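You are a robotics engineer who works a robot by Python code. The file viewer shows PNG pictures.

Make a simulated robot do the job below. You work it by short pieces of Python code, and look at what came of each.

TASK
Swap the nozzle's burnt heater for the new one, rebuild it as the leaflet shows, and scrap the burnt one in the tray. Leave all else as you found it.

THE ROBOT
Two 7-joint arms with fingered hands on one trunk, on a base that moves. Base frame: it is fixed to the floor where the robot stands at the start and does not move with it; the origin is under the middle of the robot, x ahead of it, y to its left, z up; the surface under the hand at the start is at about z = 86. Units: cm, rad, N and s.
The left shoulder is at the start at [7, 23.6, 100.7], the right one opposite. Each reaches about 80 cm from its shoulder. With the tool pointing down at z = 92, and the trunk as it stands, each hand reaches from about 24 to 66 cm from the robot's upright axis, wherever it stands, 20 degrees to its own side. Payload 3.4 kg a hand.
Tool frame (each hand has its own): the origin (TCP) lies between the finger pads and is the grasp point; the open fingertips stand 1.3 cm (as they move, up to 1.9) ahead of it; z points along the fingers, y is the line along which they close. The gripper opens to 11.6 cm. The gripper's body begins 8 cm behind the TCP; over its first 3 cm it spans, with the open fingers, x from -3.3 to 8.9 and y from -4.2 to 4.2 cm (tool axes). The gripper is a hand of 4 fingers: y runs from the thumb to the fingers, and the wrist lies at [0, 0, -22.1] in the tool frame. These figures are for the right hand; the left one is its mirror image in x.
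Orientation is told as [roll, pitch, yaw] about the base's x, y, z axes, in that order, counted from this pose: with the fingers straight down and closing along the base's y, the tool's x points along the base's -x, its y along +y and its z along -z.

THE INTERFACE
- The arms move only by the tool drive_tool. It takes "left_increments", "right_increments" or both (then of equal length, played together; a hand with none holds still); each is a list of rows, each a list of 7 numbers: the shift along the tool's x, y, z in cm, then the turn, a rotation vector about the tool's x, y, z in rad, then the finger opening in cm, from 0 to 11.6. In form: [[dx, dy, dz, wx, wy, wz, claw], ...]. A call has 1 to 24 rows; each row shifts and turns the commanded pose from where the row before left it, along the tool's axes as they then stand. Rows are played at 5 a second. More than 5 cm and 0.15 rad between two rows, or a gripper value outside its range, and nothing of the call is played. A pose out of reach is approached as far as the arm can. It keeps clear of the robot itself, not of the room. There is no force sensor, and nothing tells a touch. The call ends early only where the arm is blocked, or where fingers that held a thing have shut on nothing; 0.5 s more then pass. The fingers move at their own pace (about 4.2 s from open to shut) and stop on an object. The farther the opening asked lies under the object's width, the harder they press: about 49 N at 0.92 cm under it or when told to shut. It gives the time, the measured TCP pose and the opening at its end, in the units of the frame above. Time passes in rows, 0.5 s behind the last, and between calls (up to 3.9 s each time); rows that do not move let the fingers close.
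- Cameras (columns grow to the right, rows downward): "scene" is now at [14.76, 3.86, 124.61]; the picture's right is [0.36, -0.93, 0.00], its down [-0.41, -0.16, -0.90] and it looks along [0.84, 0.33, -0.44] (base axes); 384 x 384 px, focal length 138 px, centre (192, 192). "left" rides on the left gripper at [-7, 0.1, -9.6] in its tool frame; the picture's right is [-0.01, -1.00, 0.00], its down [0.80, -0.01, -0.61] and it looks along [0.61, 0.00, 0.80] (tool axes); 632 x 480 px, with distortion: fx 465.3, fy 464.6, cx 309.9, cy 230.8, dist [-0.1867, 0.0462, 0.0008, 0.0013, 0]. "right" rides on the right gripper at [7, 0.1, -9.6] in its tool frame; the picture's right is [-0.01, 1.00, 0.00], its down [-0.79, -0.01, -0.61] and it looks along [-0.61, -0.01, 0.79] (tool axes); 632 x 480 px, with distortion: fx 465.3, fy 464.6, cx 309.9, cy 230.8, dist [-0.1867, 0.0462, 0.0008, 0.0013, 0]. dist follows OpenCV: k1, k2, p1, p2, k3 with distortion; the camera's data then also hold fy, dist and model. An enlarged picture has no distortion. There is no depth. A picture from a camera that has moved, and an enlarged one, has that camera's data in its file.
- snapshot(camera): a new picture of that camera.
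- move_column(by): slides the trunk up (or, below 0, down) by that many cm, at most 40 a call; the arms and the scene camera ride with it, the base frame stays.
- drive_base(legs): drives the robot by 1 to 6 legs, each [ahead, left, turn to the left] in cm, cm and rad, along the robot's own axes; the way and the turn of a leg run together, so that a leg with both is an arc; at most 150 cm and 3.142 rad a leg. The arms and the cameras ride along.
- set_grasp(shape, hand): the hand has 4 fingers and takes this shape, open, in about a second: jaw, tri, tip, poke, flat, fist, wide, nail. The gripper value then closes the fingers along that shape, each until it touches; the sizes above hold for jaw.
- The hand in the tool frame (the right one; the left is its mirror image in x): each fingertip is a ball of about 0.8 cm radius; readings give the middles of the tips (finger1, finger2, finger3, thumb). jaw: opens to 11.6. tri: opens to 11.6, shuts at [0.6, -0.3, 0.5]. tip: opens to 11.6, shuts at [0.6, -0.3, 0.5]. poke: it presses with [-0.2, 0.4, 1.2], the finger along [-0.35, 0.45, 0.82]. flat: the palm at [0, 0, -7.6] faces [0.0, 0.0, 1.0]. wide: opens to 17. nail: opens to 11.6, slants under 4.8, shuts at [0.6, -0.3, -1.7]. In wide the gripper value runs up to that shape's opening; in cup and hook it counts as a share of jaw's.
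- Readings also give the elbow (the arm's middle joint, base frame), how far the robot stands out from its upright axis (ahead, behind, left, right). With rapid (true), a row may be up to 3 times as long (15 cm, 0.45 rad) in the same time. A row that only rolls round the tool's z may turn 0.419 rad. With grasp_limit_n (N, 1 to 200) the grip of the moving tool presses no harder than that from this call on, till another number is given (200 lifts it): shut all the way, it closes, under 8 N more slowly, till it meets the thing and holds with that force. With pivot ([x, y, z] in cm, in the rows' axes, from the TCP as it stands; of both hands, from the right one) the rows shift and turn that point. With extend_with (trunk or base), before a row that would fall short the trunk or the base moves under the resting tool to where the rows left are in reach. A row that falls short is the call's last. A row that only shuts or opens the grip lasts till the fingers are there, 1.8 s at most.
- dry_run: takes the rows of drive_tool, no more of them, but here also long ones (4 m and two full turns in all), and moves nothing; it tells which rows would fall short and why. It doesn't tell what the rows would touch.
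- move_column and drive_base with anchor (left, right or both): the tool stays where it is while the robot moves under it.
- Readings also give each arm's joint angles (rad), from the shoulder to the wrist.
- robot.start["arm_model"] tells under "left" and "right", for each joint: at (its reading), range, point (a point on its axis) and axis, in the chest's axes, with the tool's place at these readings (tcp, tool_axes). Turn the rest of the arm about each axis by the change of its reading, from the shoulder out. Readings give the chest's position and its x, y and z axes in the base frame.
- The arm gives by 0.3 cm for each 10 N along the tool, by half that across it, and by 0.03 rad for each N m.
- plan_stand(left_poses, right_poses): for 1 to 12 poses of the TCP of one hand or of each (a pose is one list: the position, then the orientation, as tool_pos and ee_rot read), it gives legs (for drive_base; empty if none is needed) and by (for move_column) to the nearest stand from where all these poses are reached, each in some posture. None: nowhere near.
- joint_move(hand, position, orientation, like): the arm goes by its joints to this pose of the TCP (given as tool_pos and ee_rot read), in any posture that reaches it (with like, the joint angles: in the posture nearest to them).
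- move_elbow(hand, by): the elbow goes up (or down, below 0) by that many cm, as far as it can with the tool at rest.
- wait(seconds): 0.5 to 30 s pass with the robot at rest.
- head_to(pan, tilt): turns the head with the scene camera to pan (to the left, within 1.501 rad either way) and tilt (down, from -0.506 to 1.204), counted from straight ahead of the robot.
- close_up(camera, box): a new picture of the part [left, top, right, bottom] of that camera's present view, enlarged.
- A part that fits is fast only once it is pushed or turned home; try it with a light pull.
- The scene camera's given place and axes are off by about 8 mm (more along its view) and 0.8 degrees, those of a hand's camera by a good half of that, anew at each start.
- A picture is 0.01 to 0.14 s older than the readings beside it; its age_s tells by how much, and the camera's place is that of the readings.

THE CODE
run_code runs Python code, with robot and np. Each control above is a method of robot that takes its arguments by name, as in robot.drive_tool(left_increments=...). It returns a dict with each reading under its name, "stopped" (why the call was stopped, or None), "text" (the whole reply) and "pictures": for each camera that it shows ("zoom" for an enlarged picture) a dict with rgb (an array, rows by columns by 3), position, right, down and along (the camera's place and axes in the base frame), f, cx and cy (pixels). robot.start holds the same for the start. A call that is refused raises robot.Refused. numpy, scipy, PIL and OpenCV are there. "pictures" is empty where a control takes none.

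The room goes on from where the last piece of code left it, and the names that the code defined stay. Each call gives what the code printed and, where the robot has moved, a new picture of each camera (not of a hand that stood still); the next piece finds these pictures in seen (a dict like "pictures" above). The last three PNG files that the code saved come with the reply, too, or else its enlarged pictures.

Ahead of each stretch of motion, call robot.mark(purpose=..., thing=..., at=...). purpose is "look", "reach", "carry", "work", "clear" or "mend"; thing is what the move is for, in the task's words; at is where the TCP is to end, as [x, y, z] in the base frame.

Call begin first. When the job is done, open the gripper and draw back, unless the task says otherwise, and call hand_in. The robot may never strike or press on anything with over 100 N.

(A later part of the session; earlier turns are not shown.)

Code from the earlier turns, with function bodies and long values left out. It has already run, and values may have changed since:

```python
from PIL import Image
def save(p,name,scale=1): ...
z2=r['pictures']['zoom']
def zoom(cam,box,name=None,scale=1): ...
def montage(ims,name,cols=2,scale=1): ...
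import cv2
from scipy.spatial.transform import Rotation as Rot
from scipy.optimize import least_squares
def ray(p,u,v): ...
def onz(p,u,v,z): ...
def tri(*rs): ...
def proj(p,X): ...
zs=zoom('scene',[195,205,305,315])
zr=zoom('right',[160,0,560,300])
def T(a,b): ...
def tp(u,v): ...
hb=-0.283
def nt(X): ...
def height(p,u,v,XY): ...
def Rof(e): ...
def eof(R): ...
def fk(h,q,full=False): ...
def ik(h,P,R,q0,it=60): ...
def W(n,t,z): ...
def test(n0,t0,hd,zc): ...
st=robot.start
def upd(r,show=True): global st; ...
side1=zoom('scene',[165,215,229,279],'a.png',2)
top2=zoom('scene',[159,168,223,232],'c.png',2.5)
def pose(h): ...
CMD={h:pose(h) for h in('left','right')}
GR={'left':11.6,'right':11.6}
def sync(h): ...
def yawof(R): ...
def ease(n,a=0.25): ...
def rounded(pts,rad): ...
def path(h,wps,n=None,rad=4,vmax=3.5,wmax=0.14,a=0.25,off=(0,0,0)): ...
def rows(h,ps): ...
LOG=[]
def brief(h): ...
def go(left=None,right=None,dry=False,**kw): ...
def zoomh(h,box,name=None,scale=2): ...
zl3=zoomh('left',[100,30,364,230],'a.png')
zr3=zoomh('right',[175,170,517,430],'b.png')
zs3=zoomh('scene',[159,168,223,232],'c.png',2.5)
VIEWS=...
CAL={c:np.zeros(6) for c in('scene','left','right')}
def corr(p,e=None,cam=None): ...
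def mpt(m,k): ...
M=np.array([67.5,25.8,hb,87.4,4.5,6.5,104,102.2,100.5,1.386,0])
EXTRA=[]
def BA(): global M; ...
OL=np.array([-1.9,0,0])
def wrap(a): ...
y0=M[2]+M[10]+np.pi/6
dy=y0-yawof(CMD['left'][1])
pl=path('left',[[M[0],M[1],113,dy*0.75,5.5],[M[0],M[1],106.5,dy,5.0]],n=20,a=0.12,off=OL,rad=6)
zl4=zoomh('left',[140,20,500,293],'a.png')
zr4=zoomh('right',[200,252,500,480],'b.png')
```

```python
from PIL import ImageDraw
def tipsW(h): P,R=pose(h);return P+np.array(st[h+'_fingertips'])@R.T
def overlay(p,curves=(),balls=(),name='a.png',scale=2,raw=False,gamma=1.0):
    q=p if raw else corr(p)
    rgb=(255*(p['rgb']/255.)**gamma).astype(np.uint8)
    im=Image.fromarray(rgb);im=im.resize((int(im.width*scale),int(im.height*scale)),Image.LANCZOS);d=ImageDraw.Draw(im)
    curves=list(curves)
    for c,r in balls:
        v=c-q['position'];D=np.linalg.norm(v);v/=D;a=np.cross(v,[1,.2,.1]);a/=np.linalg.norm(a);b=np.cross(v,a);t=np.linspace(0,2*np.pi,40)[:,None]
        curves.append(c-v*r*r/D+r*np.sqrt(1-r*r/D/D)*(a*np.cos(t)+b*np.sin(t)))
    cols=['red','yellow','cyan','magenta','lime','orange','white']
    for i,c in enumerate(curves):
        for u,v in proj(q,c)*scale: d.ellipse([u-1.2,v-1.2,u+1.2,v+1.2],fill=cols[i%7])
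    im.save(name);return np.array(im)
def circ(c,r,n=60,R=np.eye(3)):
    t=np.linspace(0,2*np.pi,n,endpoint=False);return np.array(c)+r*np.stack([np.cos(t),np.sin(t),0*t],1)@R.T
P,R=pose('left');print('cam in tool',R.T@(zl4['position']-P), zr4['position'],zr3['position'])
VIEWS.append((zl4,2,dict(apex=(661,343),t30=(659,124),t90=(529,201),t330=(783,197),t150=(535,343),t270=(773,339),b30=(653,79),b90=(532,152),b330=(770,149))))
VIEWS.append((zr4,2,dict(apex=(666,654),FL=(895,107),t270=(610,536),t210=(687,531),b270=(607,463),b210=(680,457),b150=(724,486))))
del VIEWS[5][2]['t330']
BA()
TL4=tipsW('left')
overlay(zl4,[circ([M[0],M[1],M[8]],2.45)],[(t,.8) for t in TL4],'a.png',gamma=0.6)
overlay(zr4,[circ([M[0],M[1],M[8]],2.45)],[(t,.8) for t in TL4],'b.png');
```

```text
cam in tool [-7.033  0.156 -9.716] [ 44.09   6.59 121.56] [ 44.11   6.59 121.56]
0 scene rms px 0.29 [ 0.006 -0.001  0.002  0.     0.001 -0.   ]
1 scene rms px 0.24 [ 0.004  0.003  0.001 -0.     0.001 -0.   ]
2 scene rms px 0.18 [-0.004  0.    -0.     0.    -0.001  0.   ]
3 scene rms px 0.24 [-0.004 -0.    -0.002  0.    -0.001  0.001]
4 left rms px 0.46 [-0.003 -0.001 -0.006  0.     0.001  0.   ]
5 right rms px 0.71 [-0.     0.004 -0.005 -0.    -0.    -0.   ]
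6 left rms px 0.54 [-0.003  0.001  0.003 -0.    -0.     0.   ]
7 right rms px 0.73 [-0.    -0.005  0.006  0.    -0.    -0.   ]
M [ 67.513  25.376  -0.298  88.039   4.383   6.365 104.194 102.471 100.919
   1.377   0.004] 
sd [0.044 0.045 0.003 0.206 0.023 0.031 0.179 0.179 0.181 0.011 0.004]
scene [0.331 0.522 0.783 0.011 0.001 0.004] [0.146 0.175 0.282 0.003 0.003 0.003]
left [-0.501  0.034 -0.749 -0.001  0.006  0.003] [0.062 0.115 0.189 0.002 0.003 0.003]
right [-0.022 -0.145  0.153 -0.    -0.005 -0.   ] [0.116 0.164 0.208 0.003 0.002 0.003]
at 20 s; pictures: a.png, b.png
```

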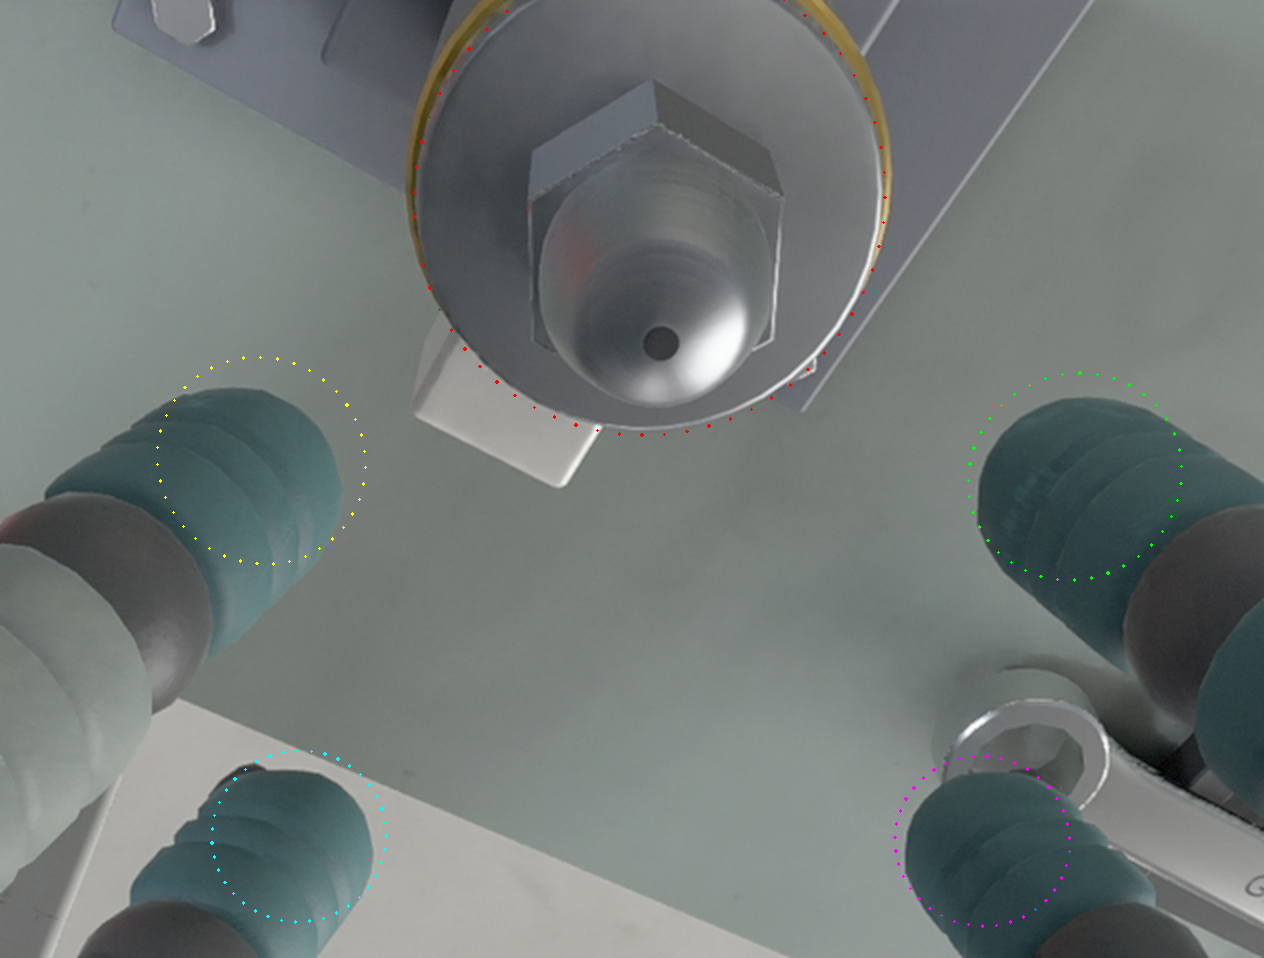

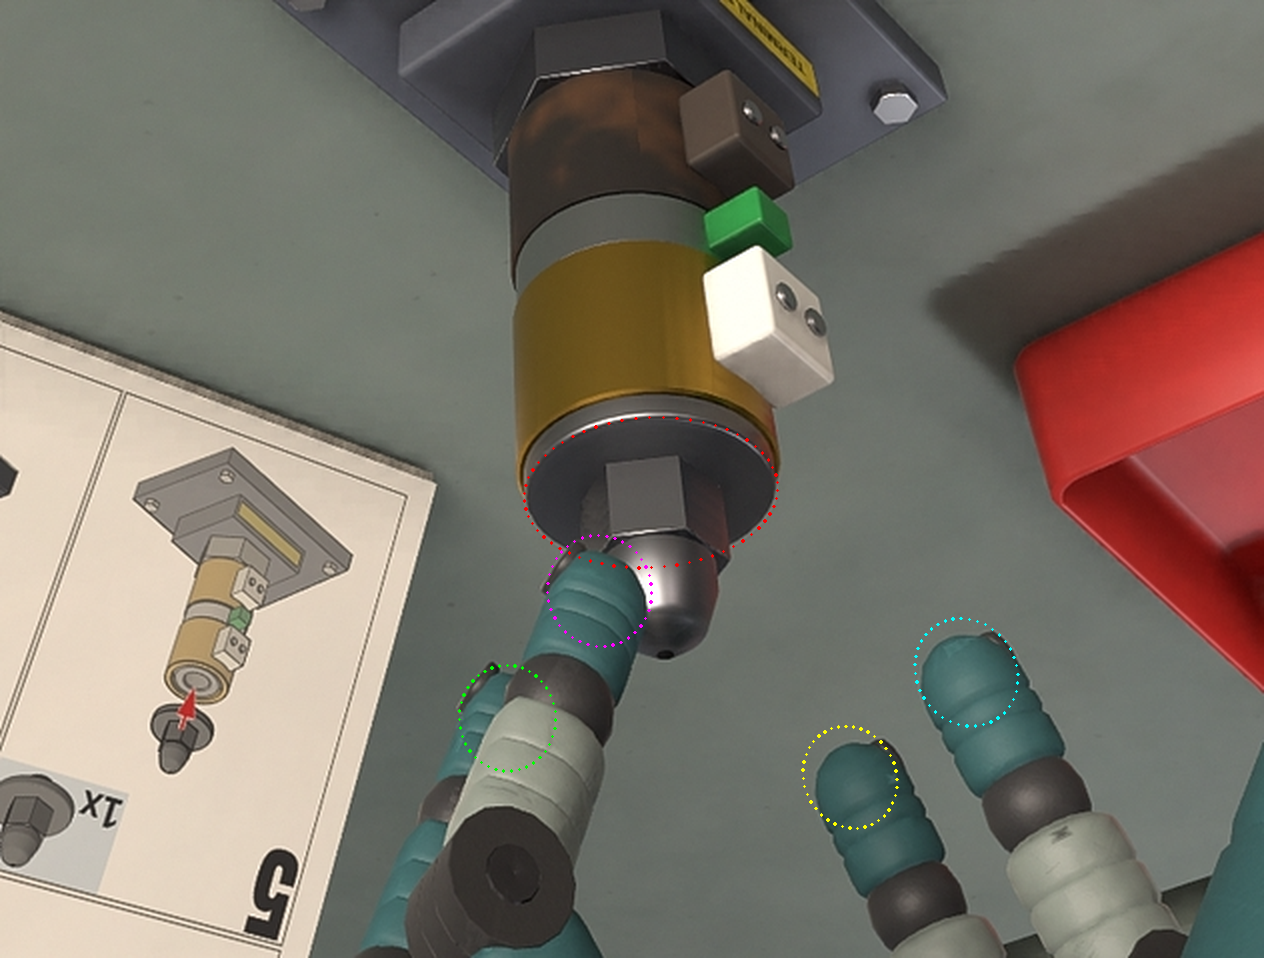

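```python
EXTRA.append(lambda m,E:[(m[4]-4.4)/.01,(m[5]-6.4)/.01,(m[9]-1.386)/.006])
BA()
print('fk check',(np.array(st['chest position'])+np.array(st['chest axes']).T@fk('left',st['left_joint angles'])[0]),pose('left')[0])
CMD['left']=(pose('left')[0],CMD['left'][1])
y0=M[2]+M[10]+np.pi/6
dy=y0-yawof(CMD['left'][1])
pl=path('left',[[M[0],M[1],102.35,dy,3.6]],n=5,off=OL)
r=go(pl)
zl5=zoomh('left',[140,20,500,293]); zr5=zoomh('right',[260,300,470,460])
overlay(zl5,[circ([M[0],M[1],M[8]],2.4)],[(t,.8) for t in tipsW('left')],'a.png',gamma=0.6)
overlay(zr5,[circ([M[0],M[1],M[8]],2.4)],[(t,.8) for t in tipsW('left')],'b.png');
P,R=pose('left');print('pinch',P+R@OL)
```

```text
0 scene rms px 0.28 [ 0.007  0.002  0.001 -0.     0.001 -0.   ]
1 scene rms px 0.22 [ 0.005  0.     0.    -0.     0.001 -0.   ]
2 scene rms px 0.17 [-0.005  0.     0.     0.    -0.001  0.   ]
3 scene rms px 0.23 [-0.005 -0.    -0.001  0.    -0.001  0.001]
4 left rms px 0.48 [-0.002  0.001 -0.01   0.     0.001  0.   ]
5 right rms px 0.71 [-0.     0.003 -0.006 -0.    -0.    -0.   ]
6 left rms px 0.54 [-0.004 -0.001  0.006 -0.    -0.     0.   ]
7 right rms px 0.73 [-0.    -0.006  0.006  0.    -0.     0.   ]
M [ 67.532  25.357  -0.298  87.958   4.401   6.397 104.181 102.451 100.892
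   1.385   0.004] 
sd [0.04  0.04  0.003 0.19  0.008 0.009 0.178 0.178 0.179 0.004 0.004]
scene [0.337 0.536 0.563 0.011 0.001 0.004] [0.147 0.174 0.177 0.003 0.003 0.003]
left [-0.482  0.04  -0.846 -0.001  0.006  0.003] [0.058 0.115 0.159 0.002 0.003 0.003]
right [-0.058 -0.211  0.028 -0.    -0.005 -0.   ] [0.109 0.151 0.166 0.003 0.002 0.003]
fk check [ 65.138  24.958 106.672] [ 65.36  24.95 106.53]
left t 21.2 pos [ 65.59  25.   102.39] rot [0.001, -0.006, 0.221] w 3.37 | dev [-0.092  0.076  0.04 ] [ 0.002 -0.006 -0.009] 
   tips [[-1.94, 2.63, 0.49], [1.97, 2.66, 0.49], [1.97, -2.64, 0.49], [-1.98, -2.63, 0.46]] q [1.63, -0.075, -1.627, 1.429, 1.632, -1.52, -2.691]
MSG ["left joints allow a turn about the tool's z of: [0.175, -5.76]"]
pinch [ 67.444  25.416 102.401]
at 21 s; pictures: scene, left, a.png, b.png
```

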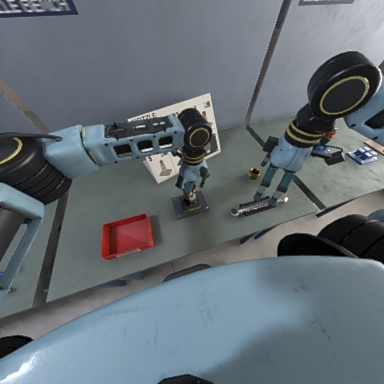

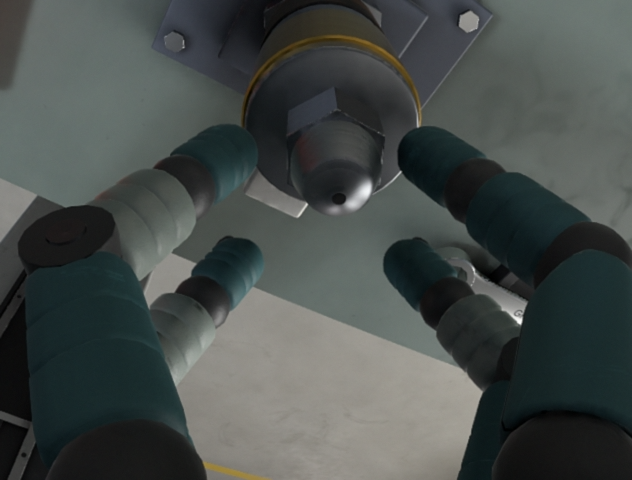

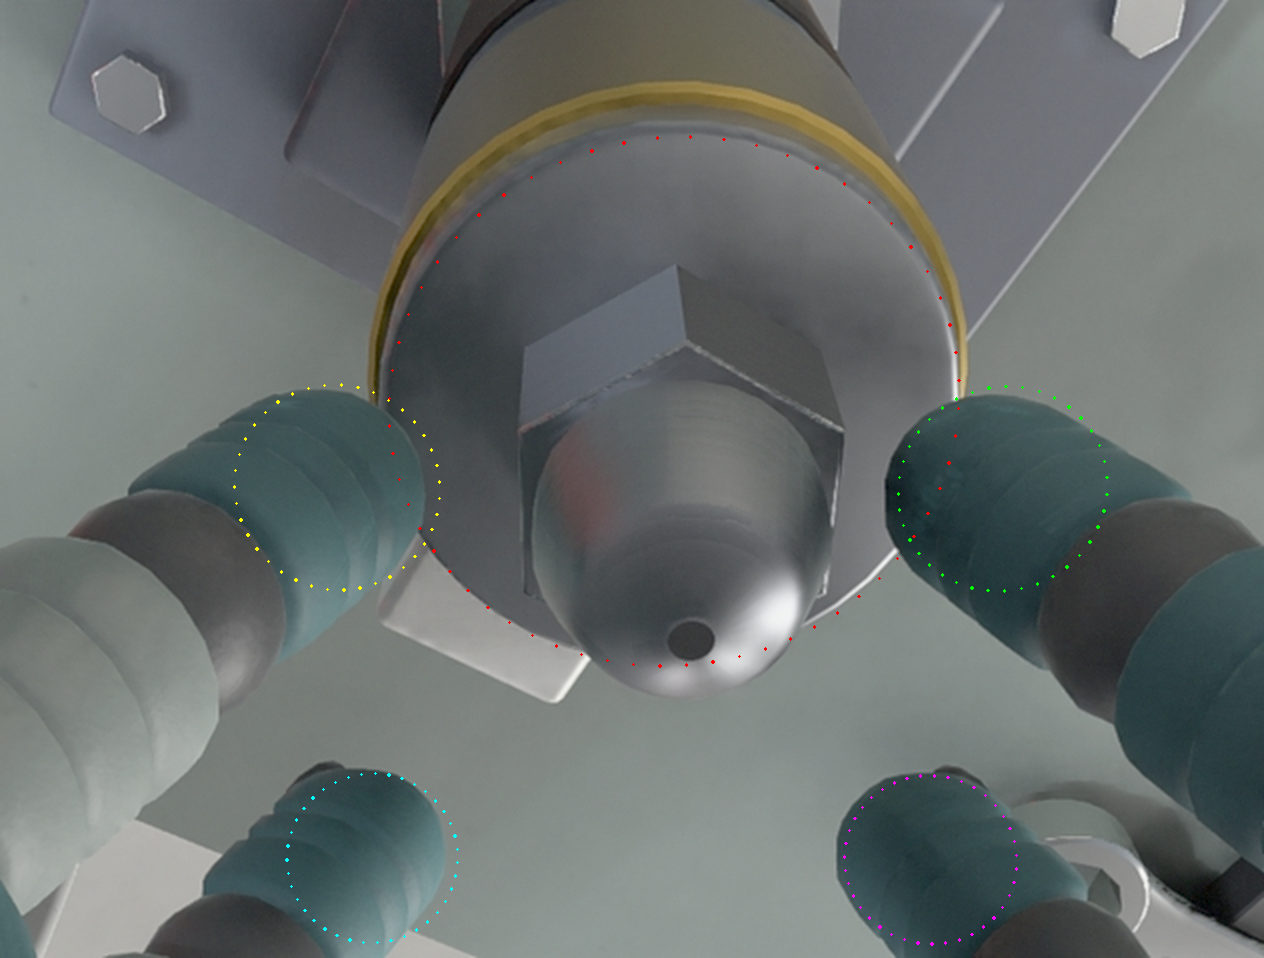

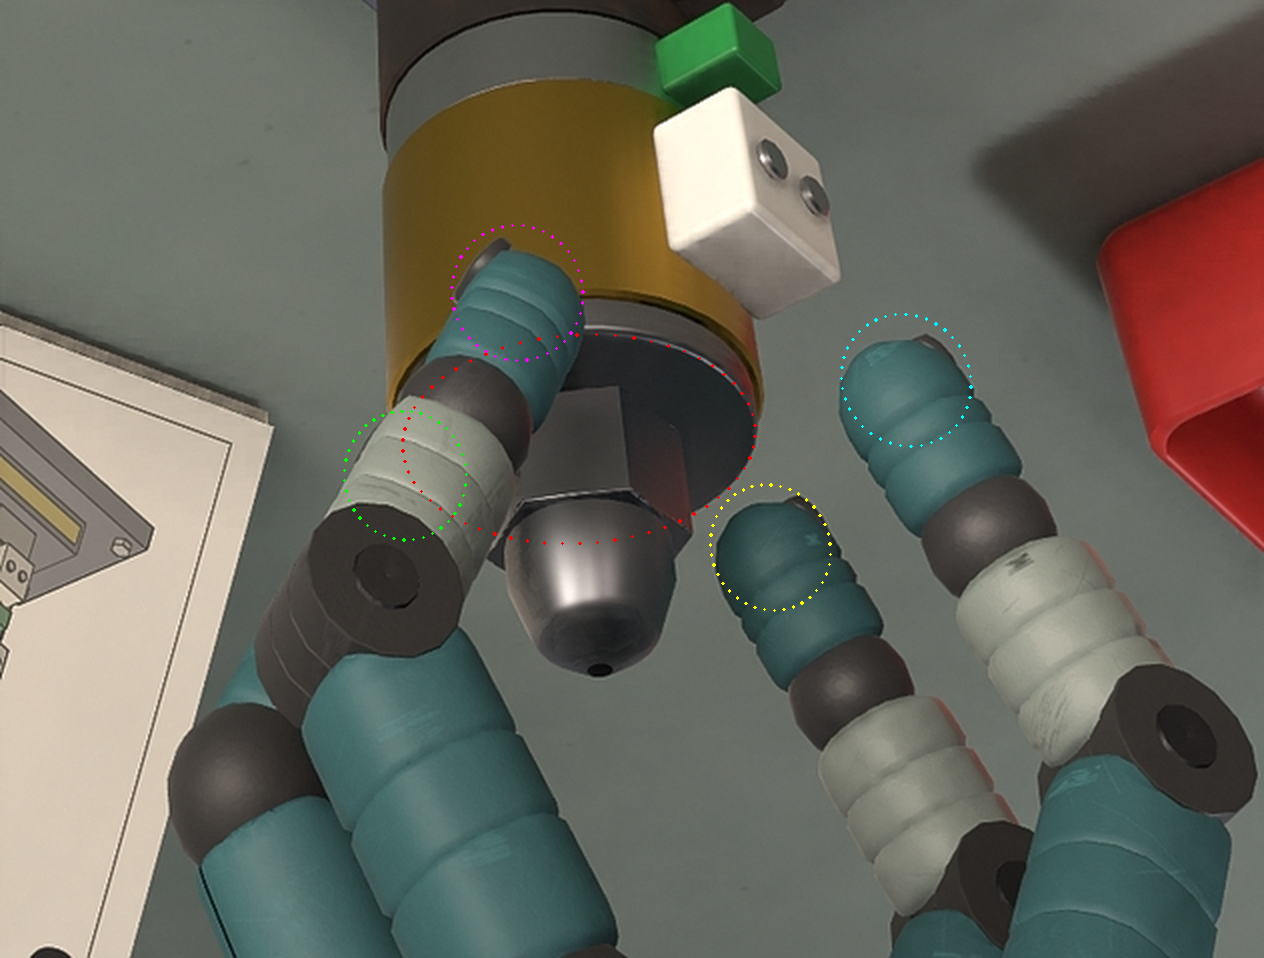

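```python
def shift(h,dt=(0,0,0),dw=(0,0,0),g=None,n=1):
    P,R=CMD[h];d=R@np.array(dt,float)+np.array(dw,float)
    return [(P+d*(i+1)/n,R,GR[h] if g is None else g) for i in range(n)]
def hold(h,g,n=1): return [(*CMD[h],g)]*n
def twist(h,ang,n,off,dz=0,a=0,g=None):
    P,R=CMD[h];c=P+R@off;out=[]
    for u in ease(n,a):
        r=R@Rot.from_euler('z',-ang*u).as_matrix();out.append((c+np.array([0,0,dz*u])-r@off,r,GR[h] if g is None else g))
    return out
p=shift('left',dt=(-0.05,-0.13,0.12),g=3.0);p+=[(p[-1][0],p[-1][1],1.0)]*3
r=go(p)
zl6=zoomh('left',[140,20,500,293]); zr6=zoomh('right',[260,300,470,460])
montage([(255*(zl6['rgb']/255.)**0.6).astype(np.uint8),zr6],'a.png',2,1.5)
```

```text
left t 22.8 pos [ 65.78  24.82 102.31] rot [0.003, -0.001, 0.227] w 2.11 | dev [0.02  0.011 0.08 ] [ 0.003 -0.    -0.003] 
   tips [[-1.83, 1.66, 0.27], [1.87, 0.33, -0.14], [1.93, -0.48, -0.13], [-1.92, -1.54, 0.35]] q [1.625, -0.077, -1.627, 1.419, 1.634, -1.52, -2.697]
MSG ["left joints allow a turn about the tool's z of: [0.175, -5.76]"]
at 23 s; pictures: scene, left, a.png
```

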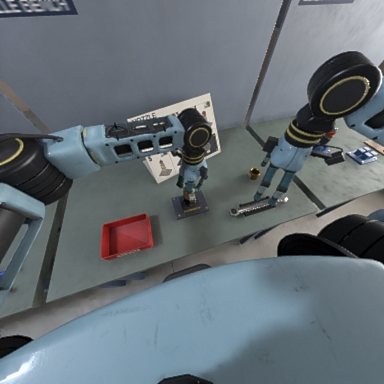

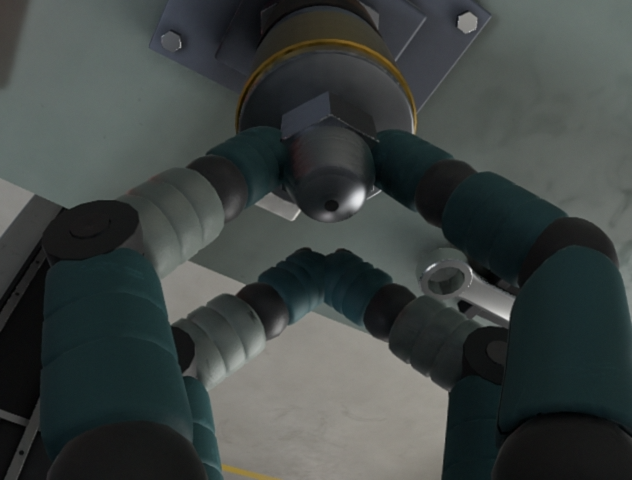

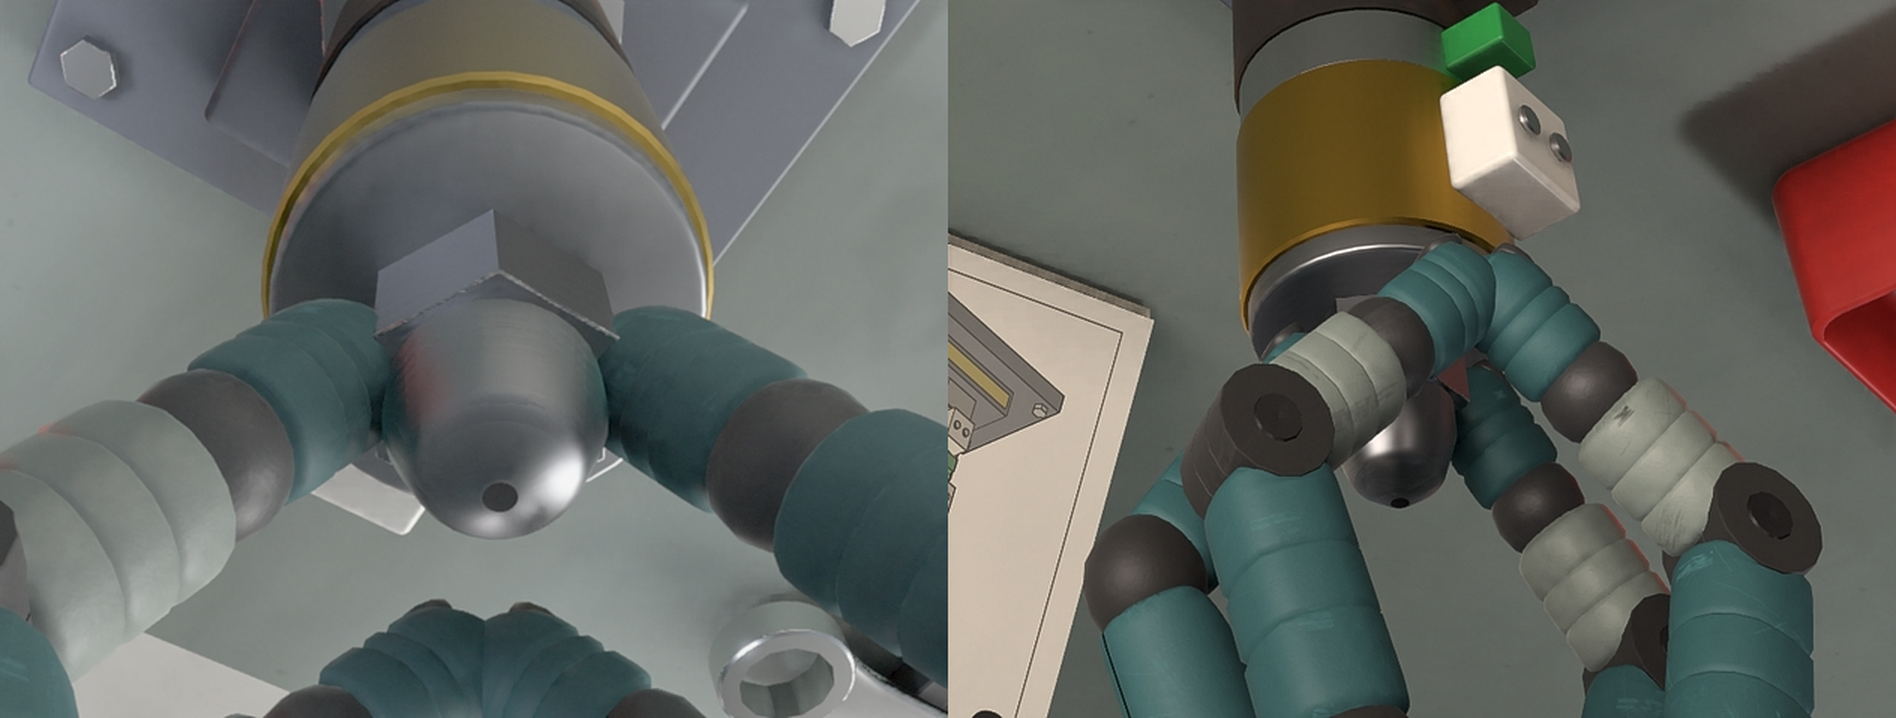

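```python
def gam(p,g=0.6): return (255*(p['rgb']/255.)**g).astype(np.uint8)
def lookL():
    global zl,zr_
    zl=zoomh('left',[140,20,500,293]); zr_=zoomh('right',[260,300,470,460])
    montage([gam(zl),gam(zr_,.8)],'a.png',2,1.5)
robot.mark(purpose='work',thing='nozzle tip',at=[float(x) for x in CMD['left'][0]])
L_grip0=CMD['left']
r=go(twist('left',0.36,4,OL)); lookL()
```

```text
left t 24.1 pos [ 66.15  24.28 102.43] rot [0.007, -0.004, 0.585] w 2.11 | dev [0.119 0.095 0.2  ] [ 0.008  0.001 -0.005] 
   tips [[-1.83, 1.66, 0.27], [1.87, 0.33, -0.14], [1.93, -0.48, -0.13], [-1.75, -1.61, 0.3]] q [1.644, -0.103, -1.642, 1.375, 1.658, -1.511, -2.356]
MSG ["left joints allow a turn about the tool's z of: [0.524, -5.411]"]
at 24 s; pictures: scene, left, a.png
```

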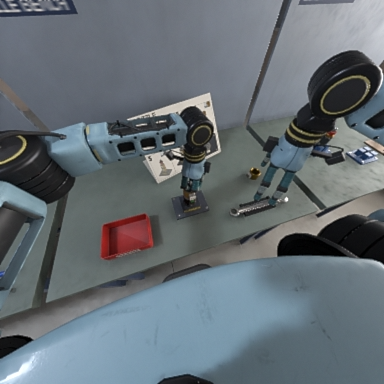

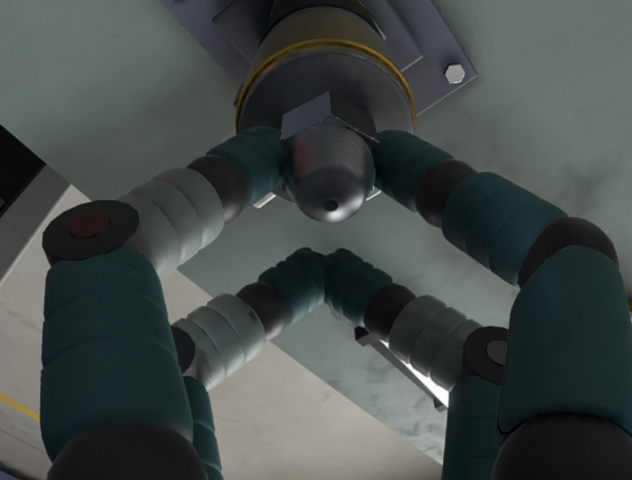

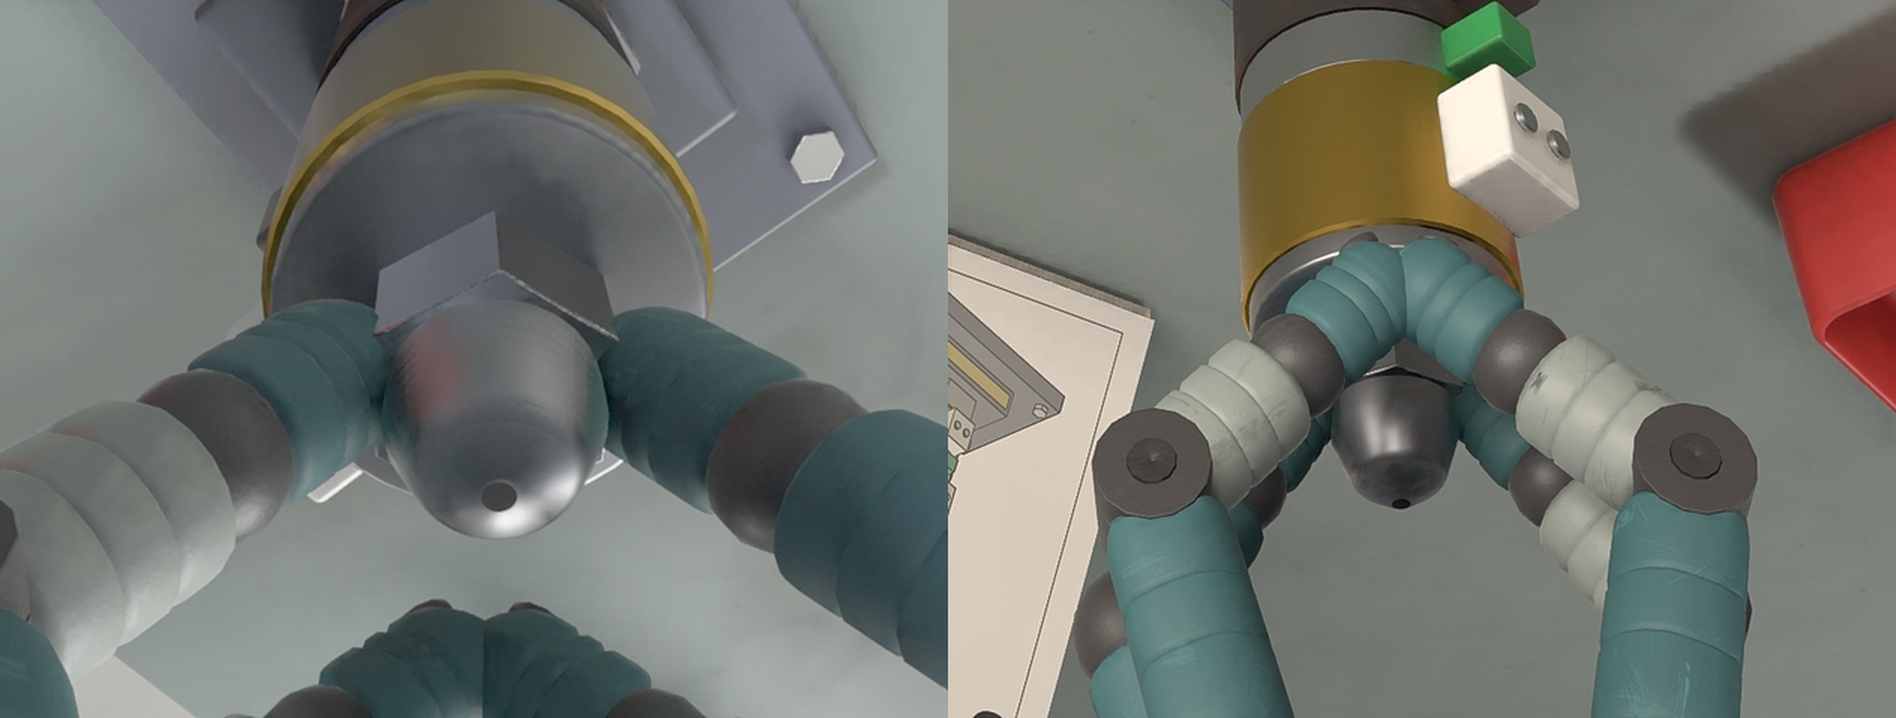

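```python
def roll(h,ang,n,off,dz=0,a=0.15,g=None,**kw):
    ps=twist(h,ang,n,off,dz,a,g);us=np.diff(np.r_[0,ease(n,a)])
    rw=[[0,0,float(-dz*u),0,0,float(-ang*u),float(ps[-1][2])] for u in us]
    r=upd(robot.drive_tool(**{h+'_increments':rw},pivot=[float(x) for x in off],**kw),False);LOG.append(r)
    CMD[h]=ps[-1][:2];GR[h]=ps[-1][2];brief(h)
    print([l for l in r['text'].split('\n') if not l.startswith(('time','left_','right_','trunk','robot x','stands','chest','head'))])
    return r
ZR=[zr6,zr_]
robot.mark(purpose='work',thing='nozzle tip',at=[float(x) for x in twist('left',4.876,2,OL,0.3)[-1][0]])
try:
    r=roll('left',4.876,20,OL,dz=0.3)
except robot.Refused as e:
    print('refused',e)
lookL();ZR.append(zr_)
```

```text
refused row 2 steps farther than a row can; nothing moved
at 24 s; pictures: scene, a.png
```

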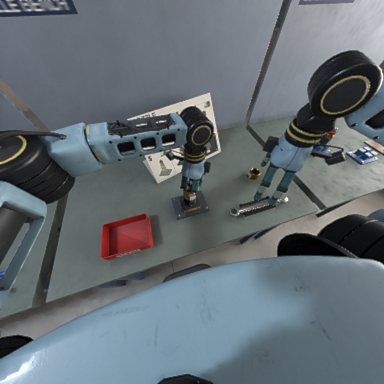

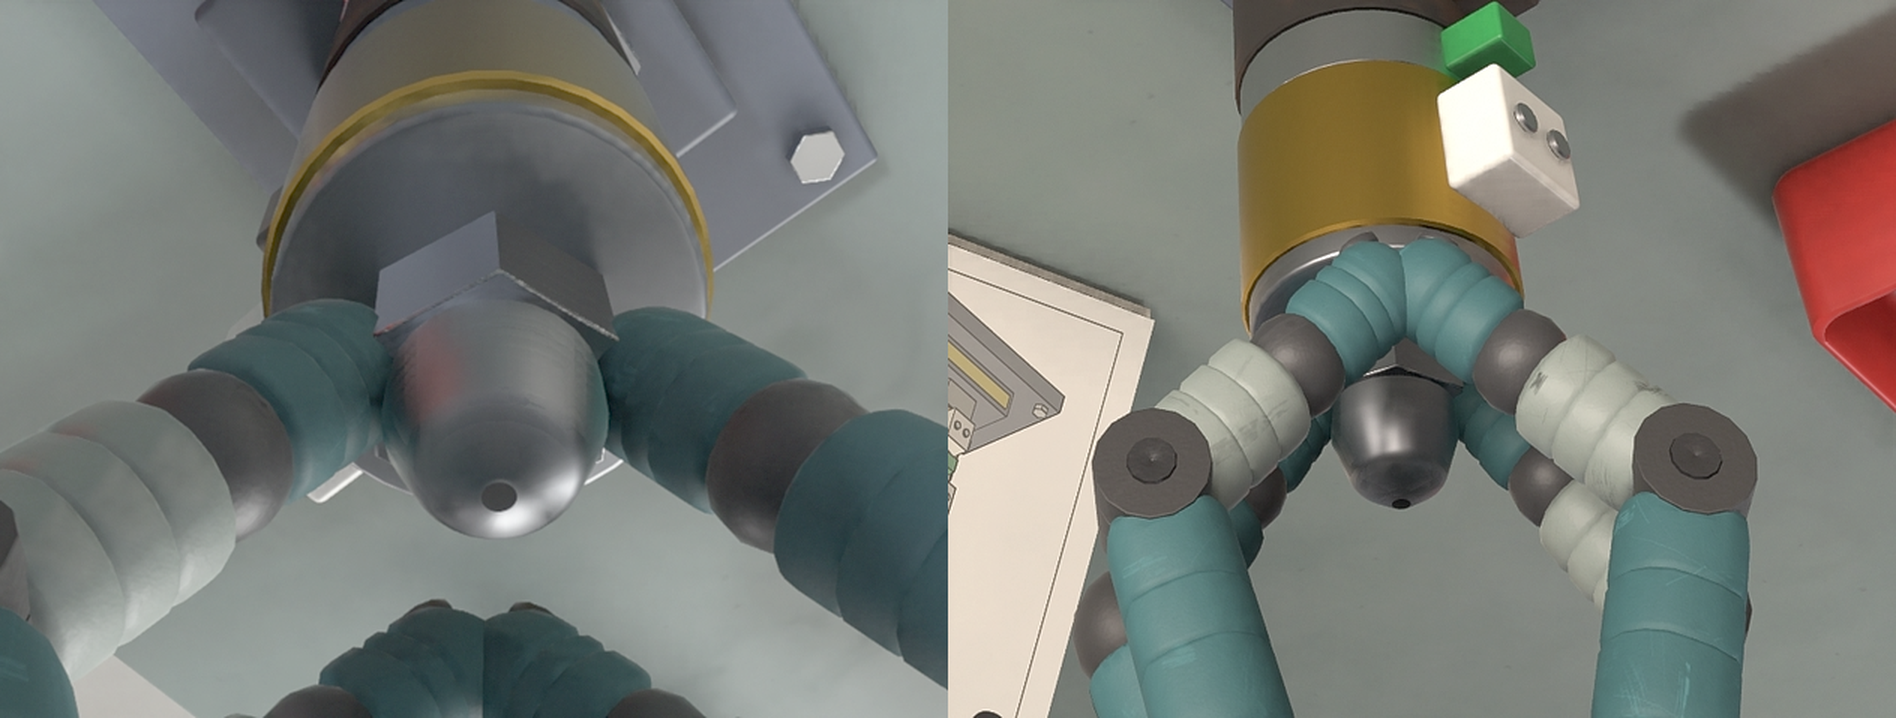

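```python
r=go(twist('left',2.1,15,OL,dz=0.25)); lookL();ZR.append(zr_)
```

```text
left t 27.6 pos [ 69.15  24.61 102.43] rot [0.004, 0.002, 2.688] w 2.1 | dev [-0.17   0.197 -0.05 ] [-0.004 -0.    -0.002] 
   tips [[-1.83, 1.66, 0.27], [1.87, 0.33, -0.14], [1.93, -0.48, -0.13], [-1.75, -1.61, 0.3]] q [1.686, -0.086, -1.702, 1.302, 1.717, -1.459, -0.354]
MSG ["left joints allow a turn about the tool's z of: [2.618, -3.491]"]
at 28 s; pictures: scene, left, a.png
```

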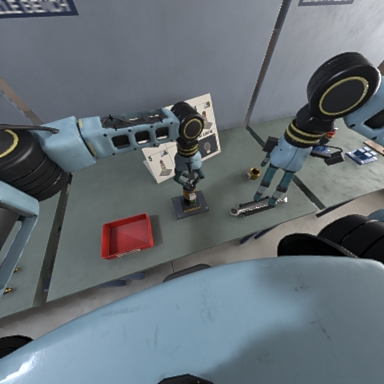

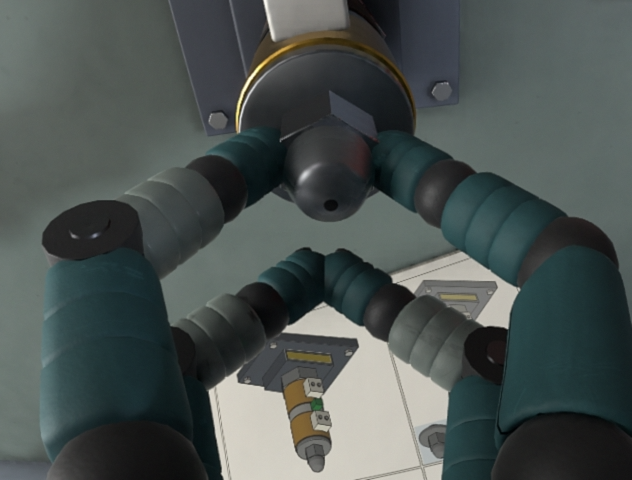

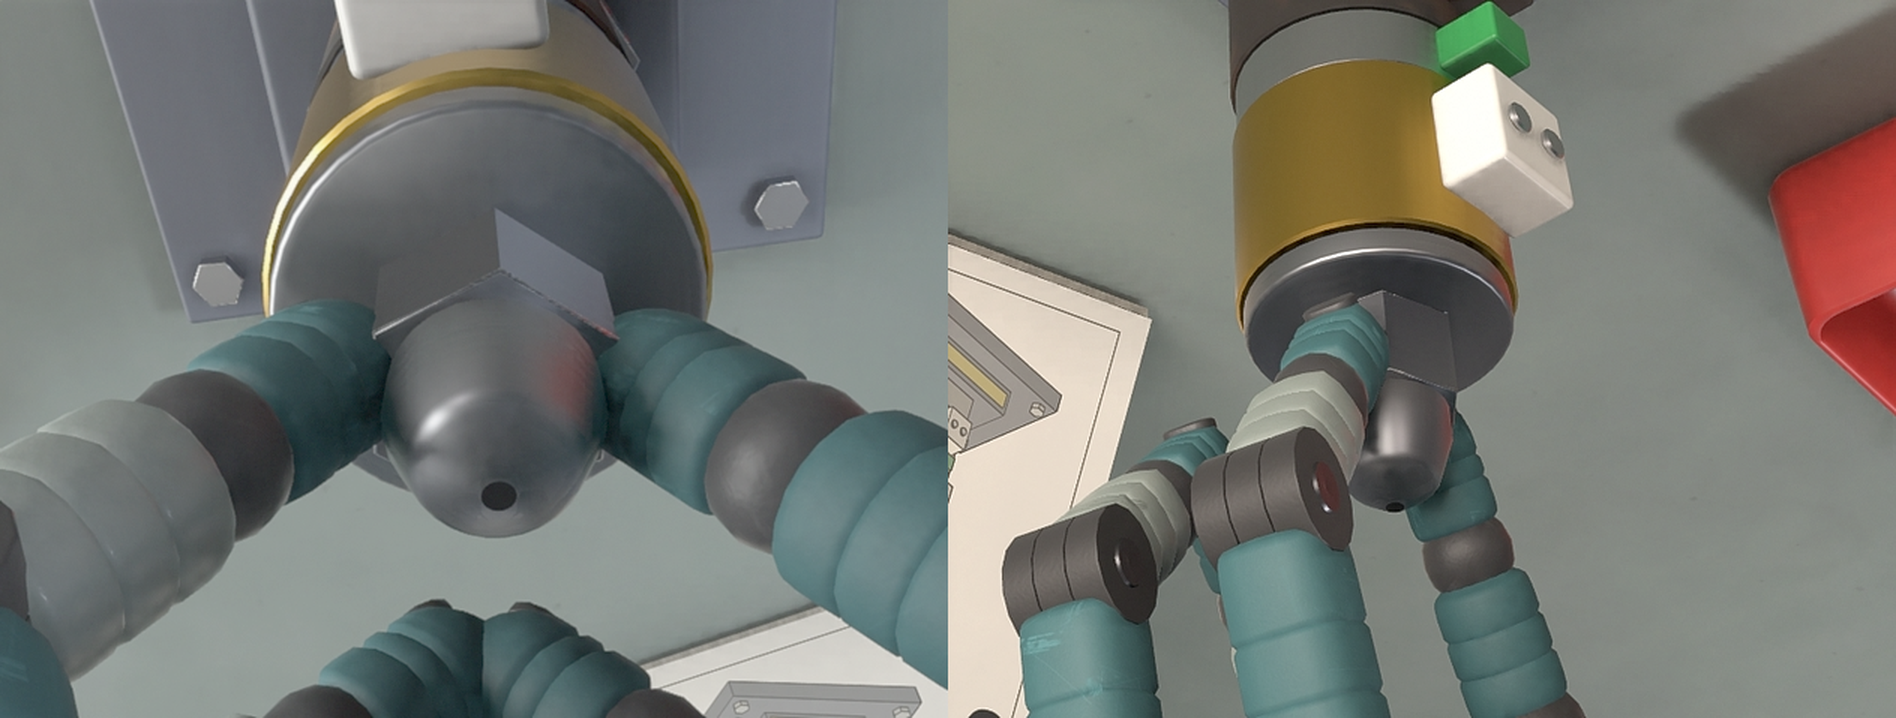

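```python
OL1=np.array([-1.81,0.07,0]);AX=np.array([67.52,25.33])
pl=path('left',[[*AX,102.55,0.5,1.0],[*AX,102.75,3.1,1.0]],n=22,a=0,off=OL1,rad=0)
r=go(pl); lookL();ZR.append(zr_)
```

```text
left t 32.6 pos [ 66.03  26.14 102.68] rot [0.0, 0.01, -0.496] w 2.08 | dev [ 0.137  0.015 -0.07 ] [ 0.005  0.009 -0.003] 
   tips [[-1.83, 1.66, 0.27], [1.87, 0.33, -0.14], [1.93, -0.48, -0.13], [-1.89, -1.71, 0.33]] q [1.852, -0.063, -1.838, 1.478, 1.894, -1.326, 2.833]
MSG ["left joints allow a turn about the tool's z of: [5.76, -0.175]"]
at 33 s; pictures: scene, left, a.png
```

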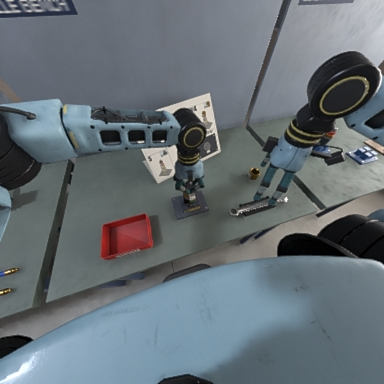

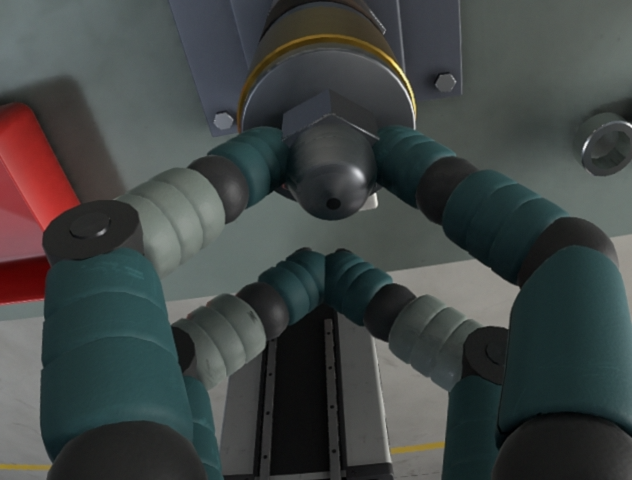

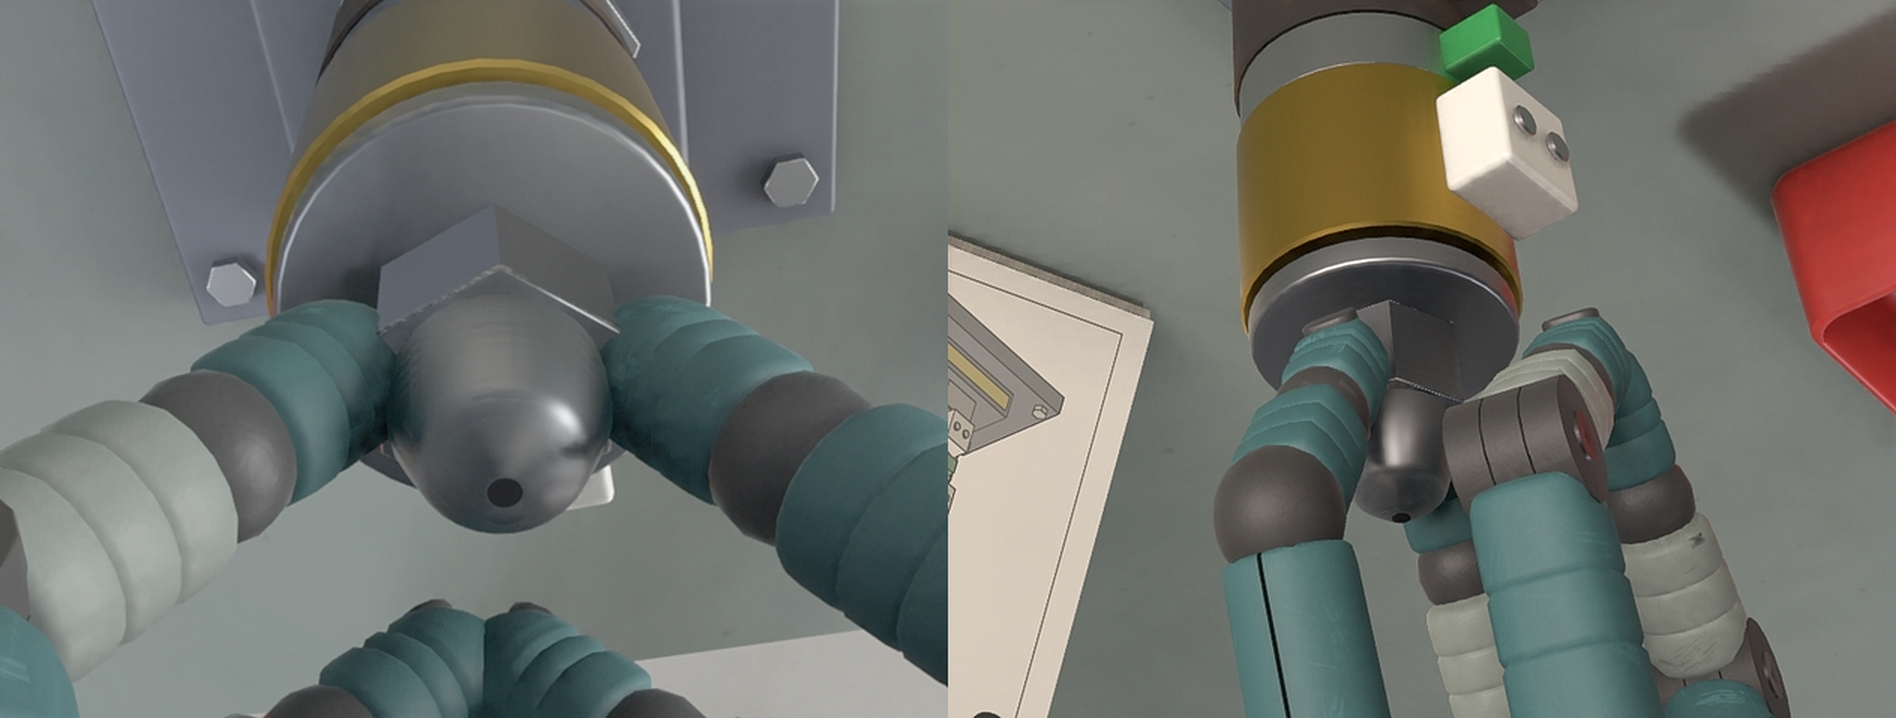

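```python
for z,(u,v) in zip([ZR[0],ZR[1],ZR[3],ZR[4]],[(1400,503),(1402,503),(1395,507),(1401,518)]): print(height(corr(z),(u-948)/1.5,v/1.5,AX))
def prow(h,rw,off,**kw):
    r=upd(robot.drive_tool(**{h+'_increments':[[float(x) for x in w] for w in rw]},pivot=[float(x) for x in off],**kw),False);LOG.append(r)
    P,R=CMD[h];c=P+R@off
    for w in rw: c=c+R@np.array(w[:3]);R=R@Rot.from_rotvec(w[3:6]).as_matrix()
    CMD[h]=(c-R@off,R);GR[h]=rw[-1][6];brief(h)
    print([l for l in r['text'].split('\n') if not l.startswith(('time','left_','right_','trunk','robot x','stands','chest','head'))])
    return r
def rewind(ang,g=3.9,n=17):
    rw=[[0,0,0,0,0,0,g]]+[[0,0,0,0,0,-ang*u,g] for u in np.diff(np.r_[0,ease(n,0.2)])]
    return prow('left',rw,OL1)
robot.mark(purpose='work',thing='nozzle tip',at=[66.0,24.4,102.5])
try: r=rewind(-5*np.pi/3)
except robot.Refused as e: print('refused',e)
lookL()
```

```text
[ 67.509  25.343 104.194]
[ 67.499  25.356 104.195]
[ 67.545  25.298 104.297]
[ 67.495  25.361 104.51 ]
refused row 3 steps farther than a row can; nothing moved
at 33 s; pictures: scene, a.png
```

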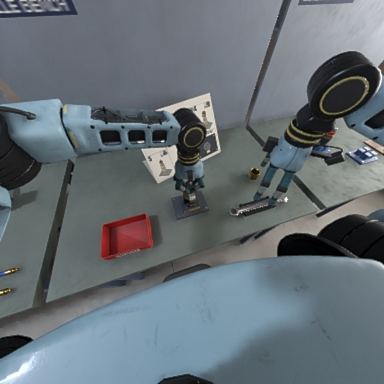

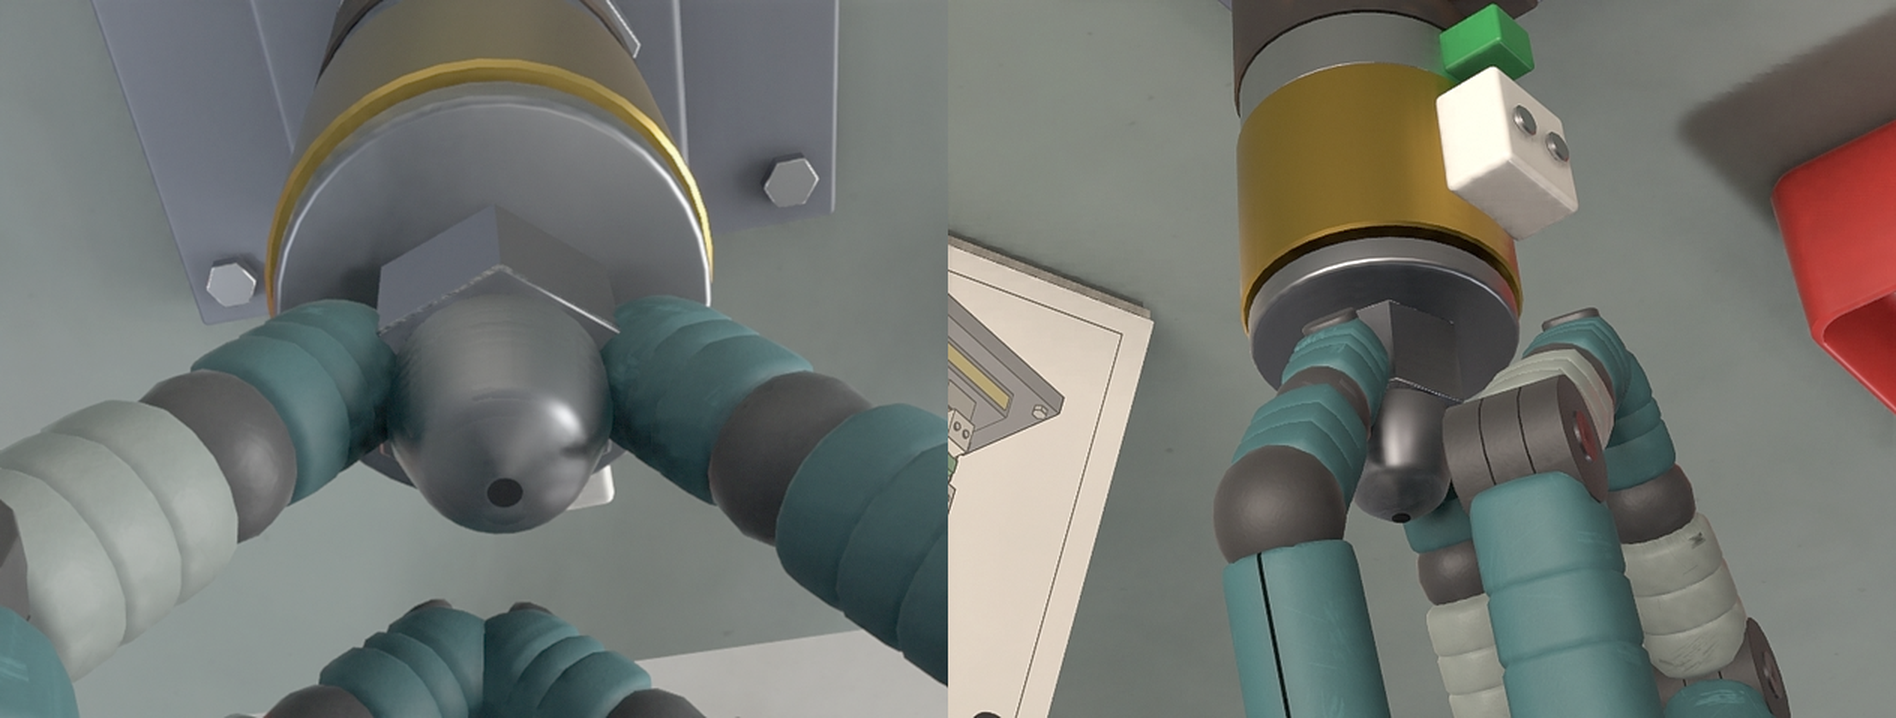

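```python
r=go(shift('left',dw=(0,0,0.35),n=2)); lookL();ZR.append(zr_)
def apex(z,guess=104.5,show=False):
    q=corr(z);g=cv2.cvtColor(z['rgb'],cv2.COLOR_RGB2GRAY).astype(np.float32)
    resp=cv2.GaussianBlur(g,(0,0),sigmaX=2.5,sigmaY=1.2)
    a=proj(q,[*AX,guess-0.6])[0];b=proj(q,[*AX,guess+0.6])[0]
    u0=int(a[0])-10;v0=int(a[1]);w=resp[v0:int(b[1])+1,u0:u0+22];j,i=np.unravel_index(w.argmin(),w.shape)
    X=height(q,u0+i+.5,v0+j+.5,AX);print('apex px',(u0+i+.5)*1.5+948,(v0+j+.5)*1.5,X);return X
for z in ZR: apex(z)
```

```text
left t 33.3 pos [ 66.03  26.14 102.71] rot [0.001, 0.014, -0.496] w 2.08 | dev [ 0.137  0.015 -0.39 ] [ 0.008  0.012 -0.003] 
   tips [[-1.83, 1.66, 0.27], [1.87, 0.33, -0.14], [1.93, -0.48, -0.13], [-1.89, -1.71, 0.33]] q [1.854, -0.061, -1.838, 1.48, 1.897, -1.328, 2.834]
MSG ["left joints allow a turn about the tool's z of: [5.76, -0.175]"]
apex px 1400.25 503.25 [ 67.507  25.346 104.199]
apex px 1401.75 503.25 [ 67.502  25.352 104.199]
apex px 1401.75 503.25 [ 67.502  25.352 104.199]
apex px 1395.75 507.75 [ 67.538  25.307 104.312]
apex px 1401.75 518.25 [ 67.487  25.371 104.515]
apex px 1407.75 518.25 [ 67.505  25.349 104.494]
at 33 s; pictures: scene, a.png
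```

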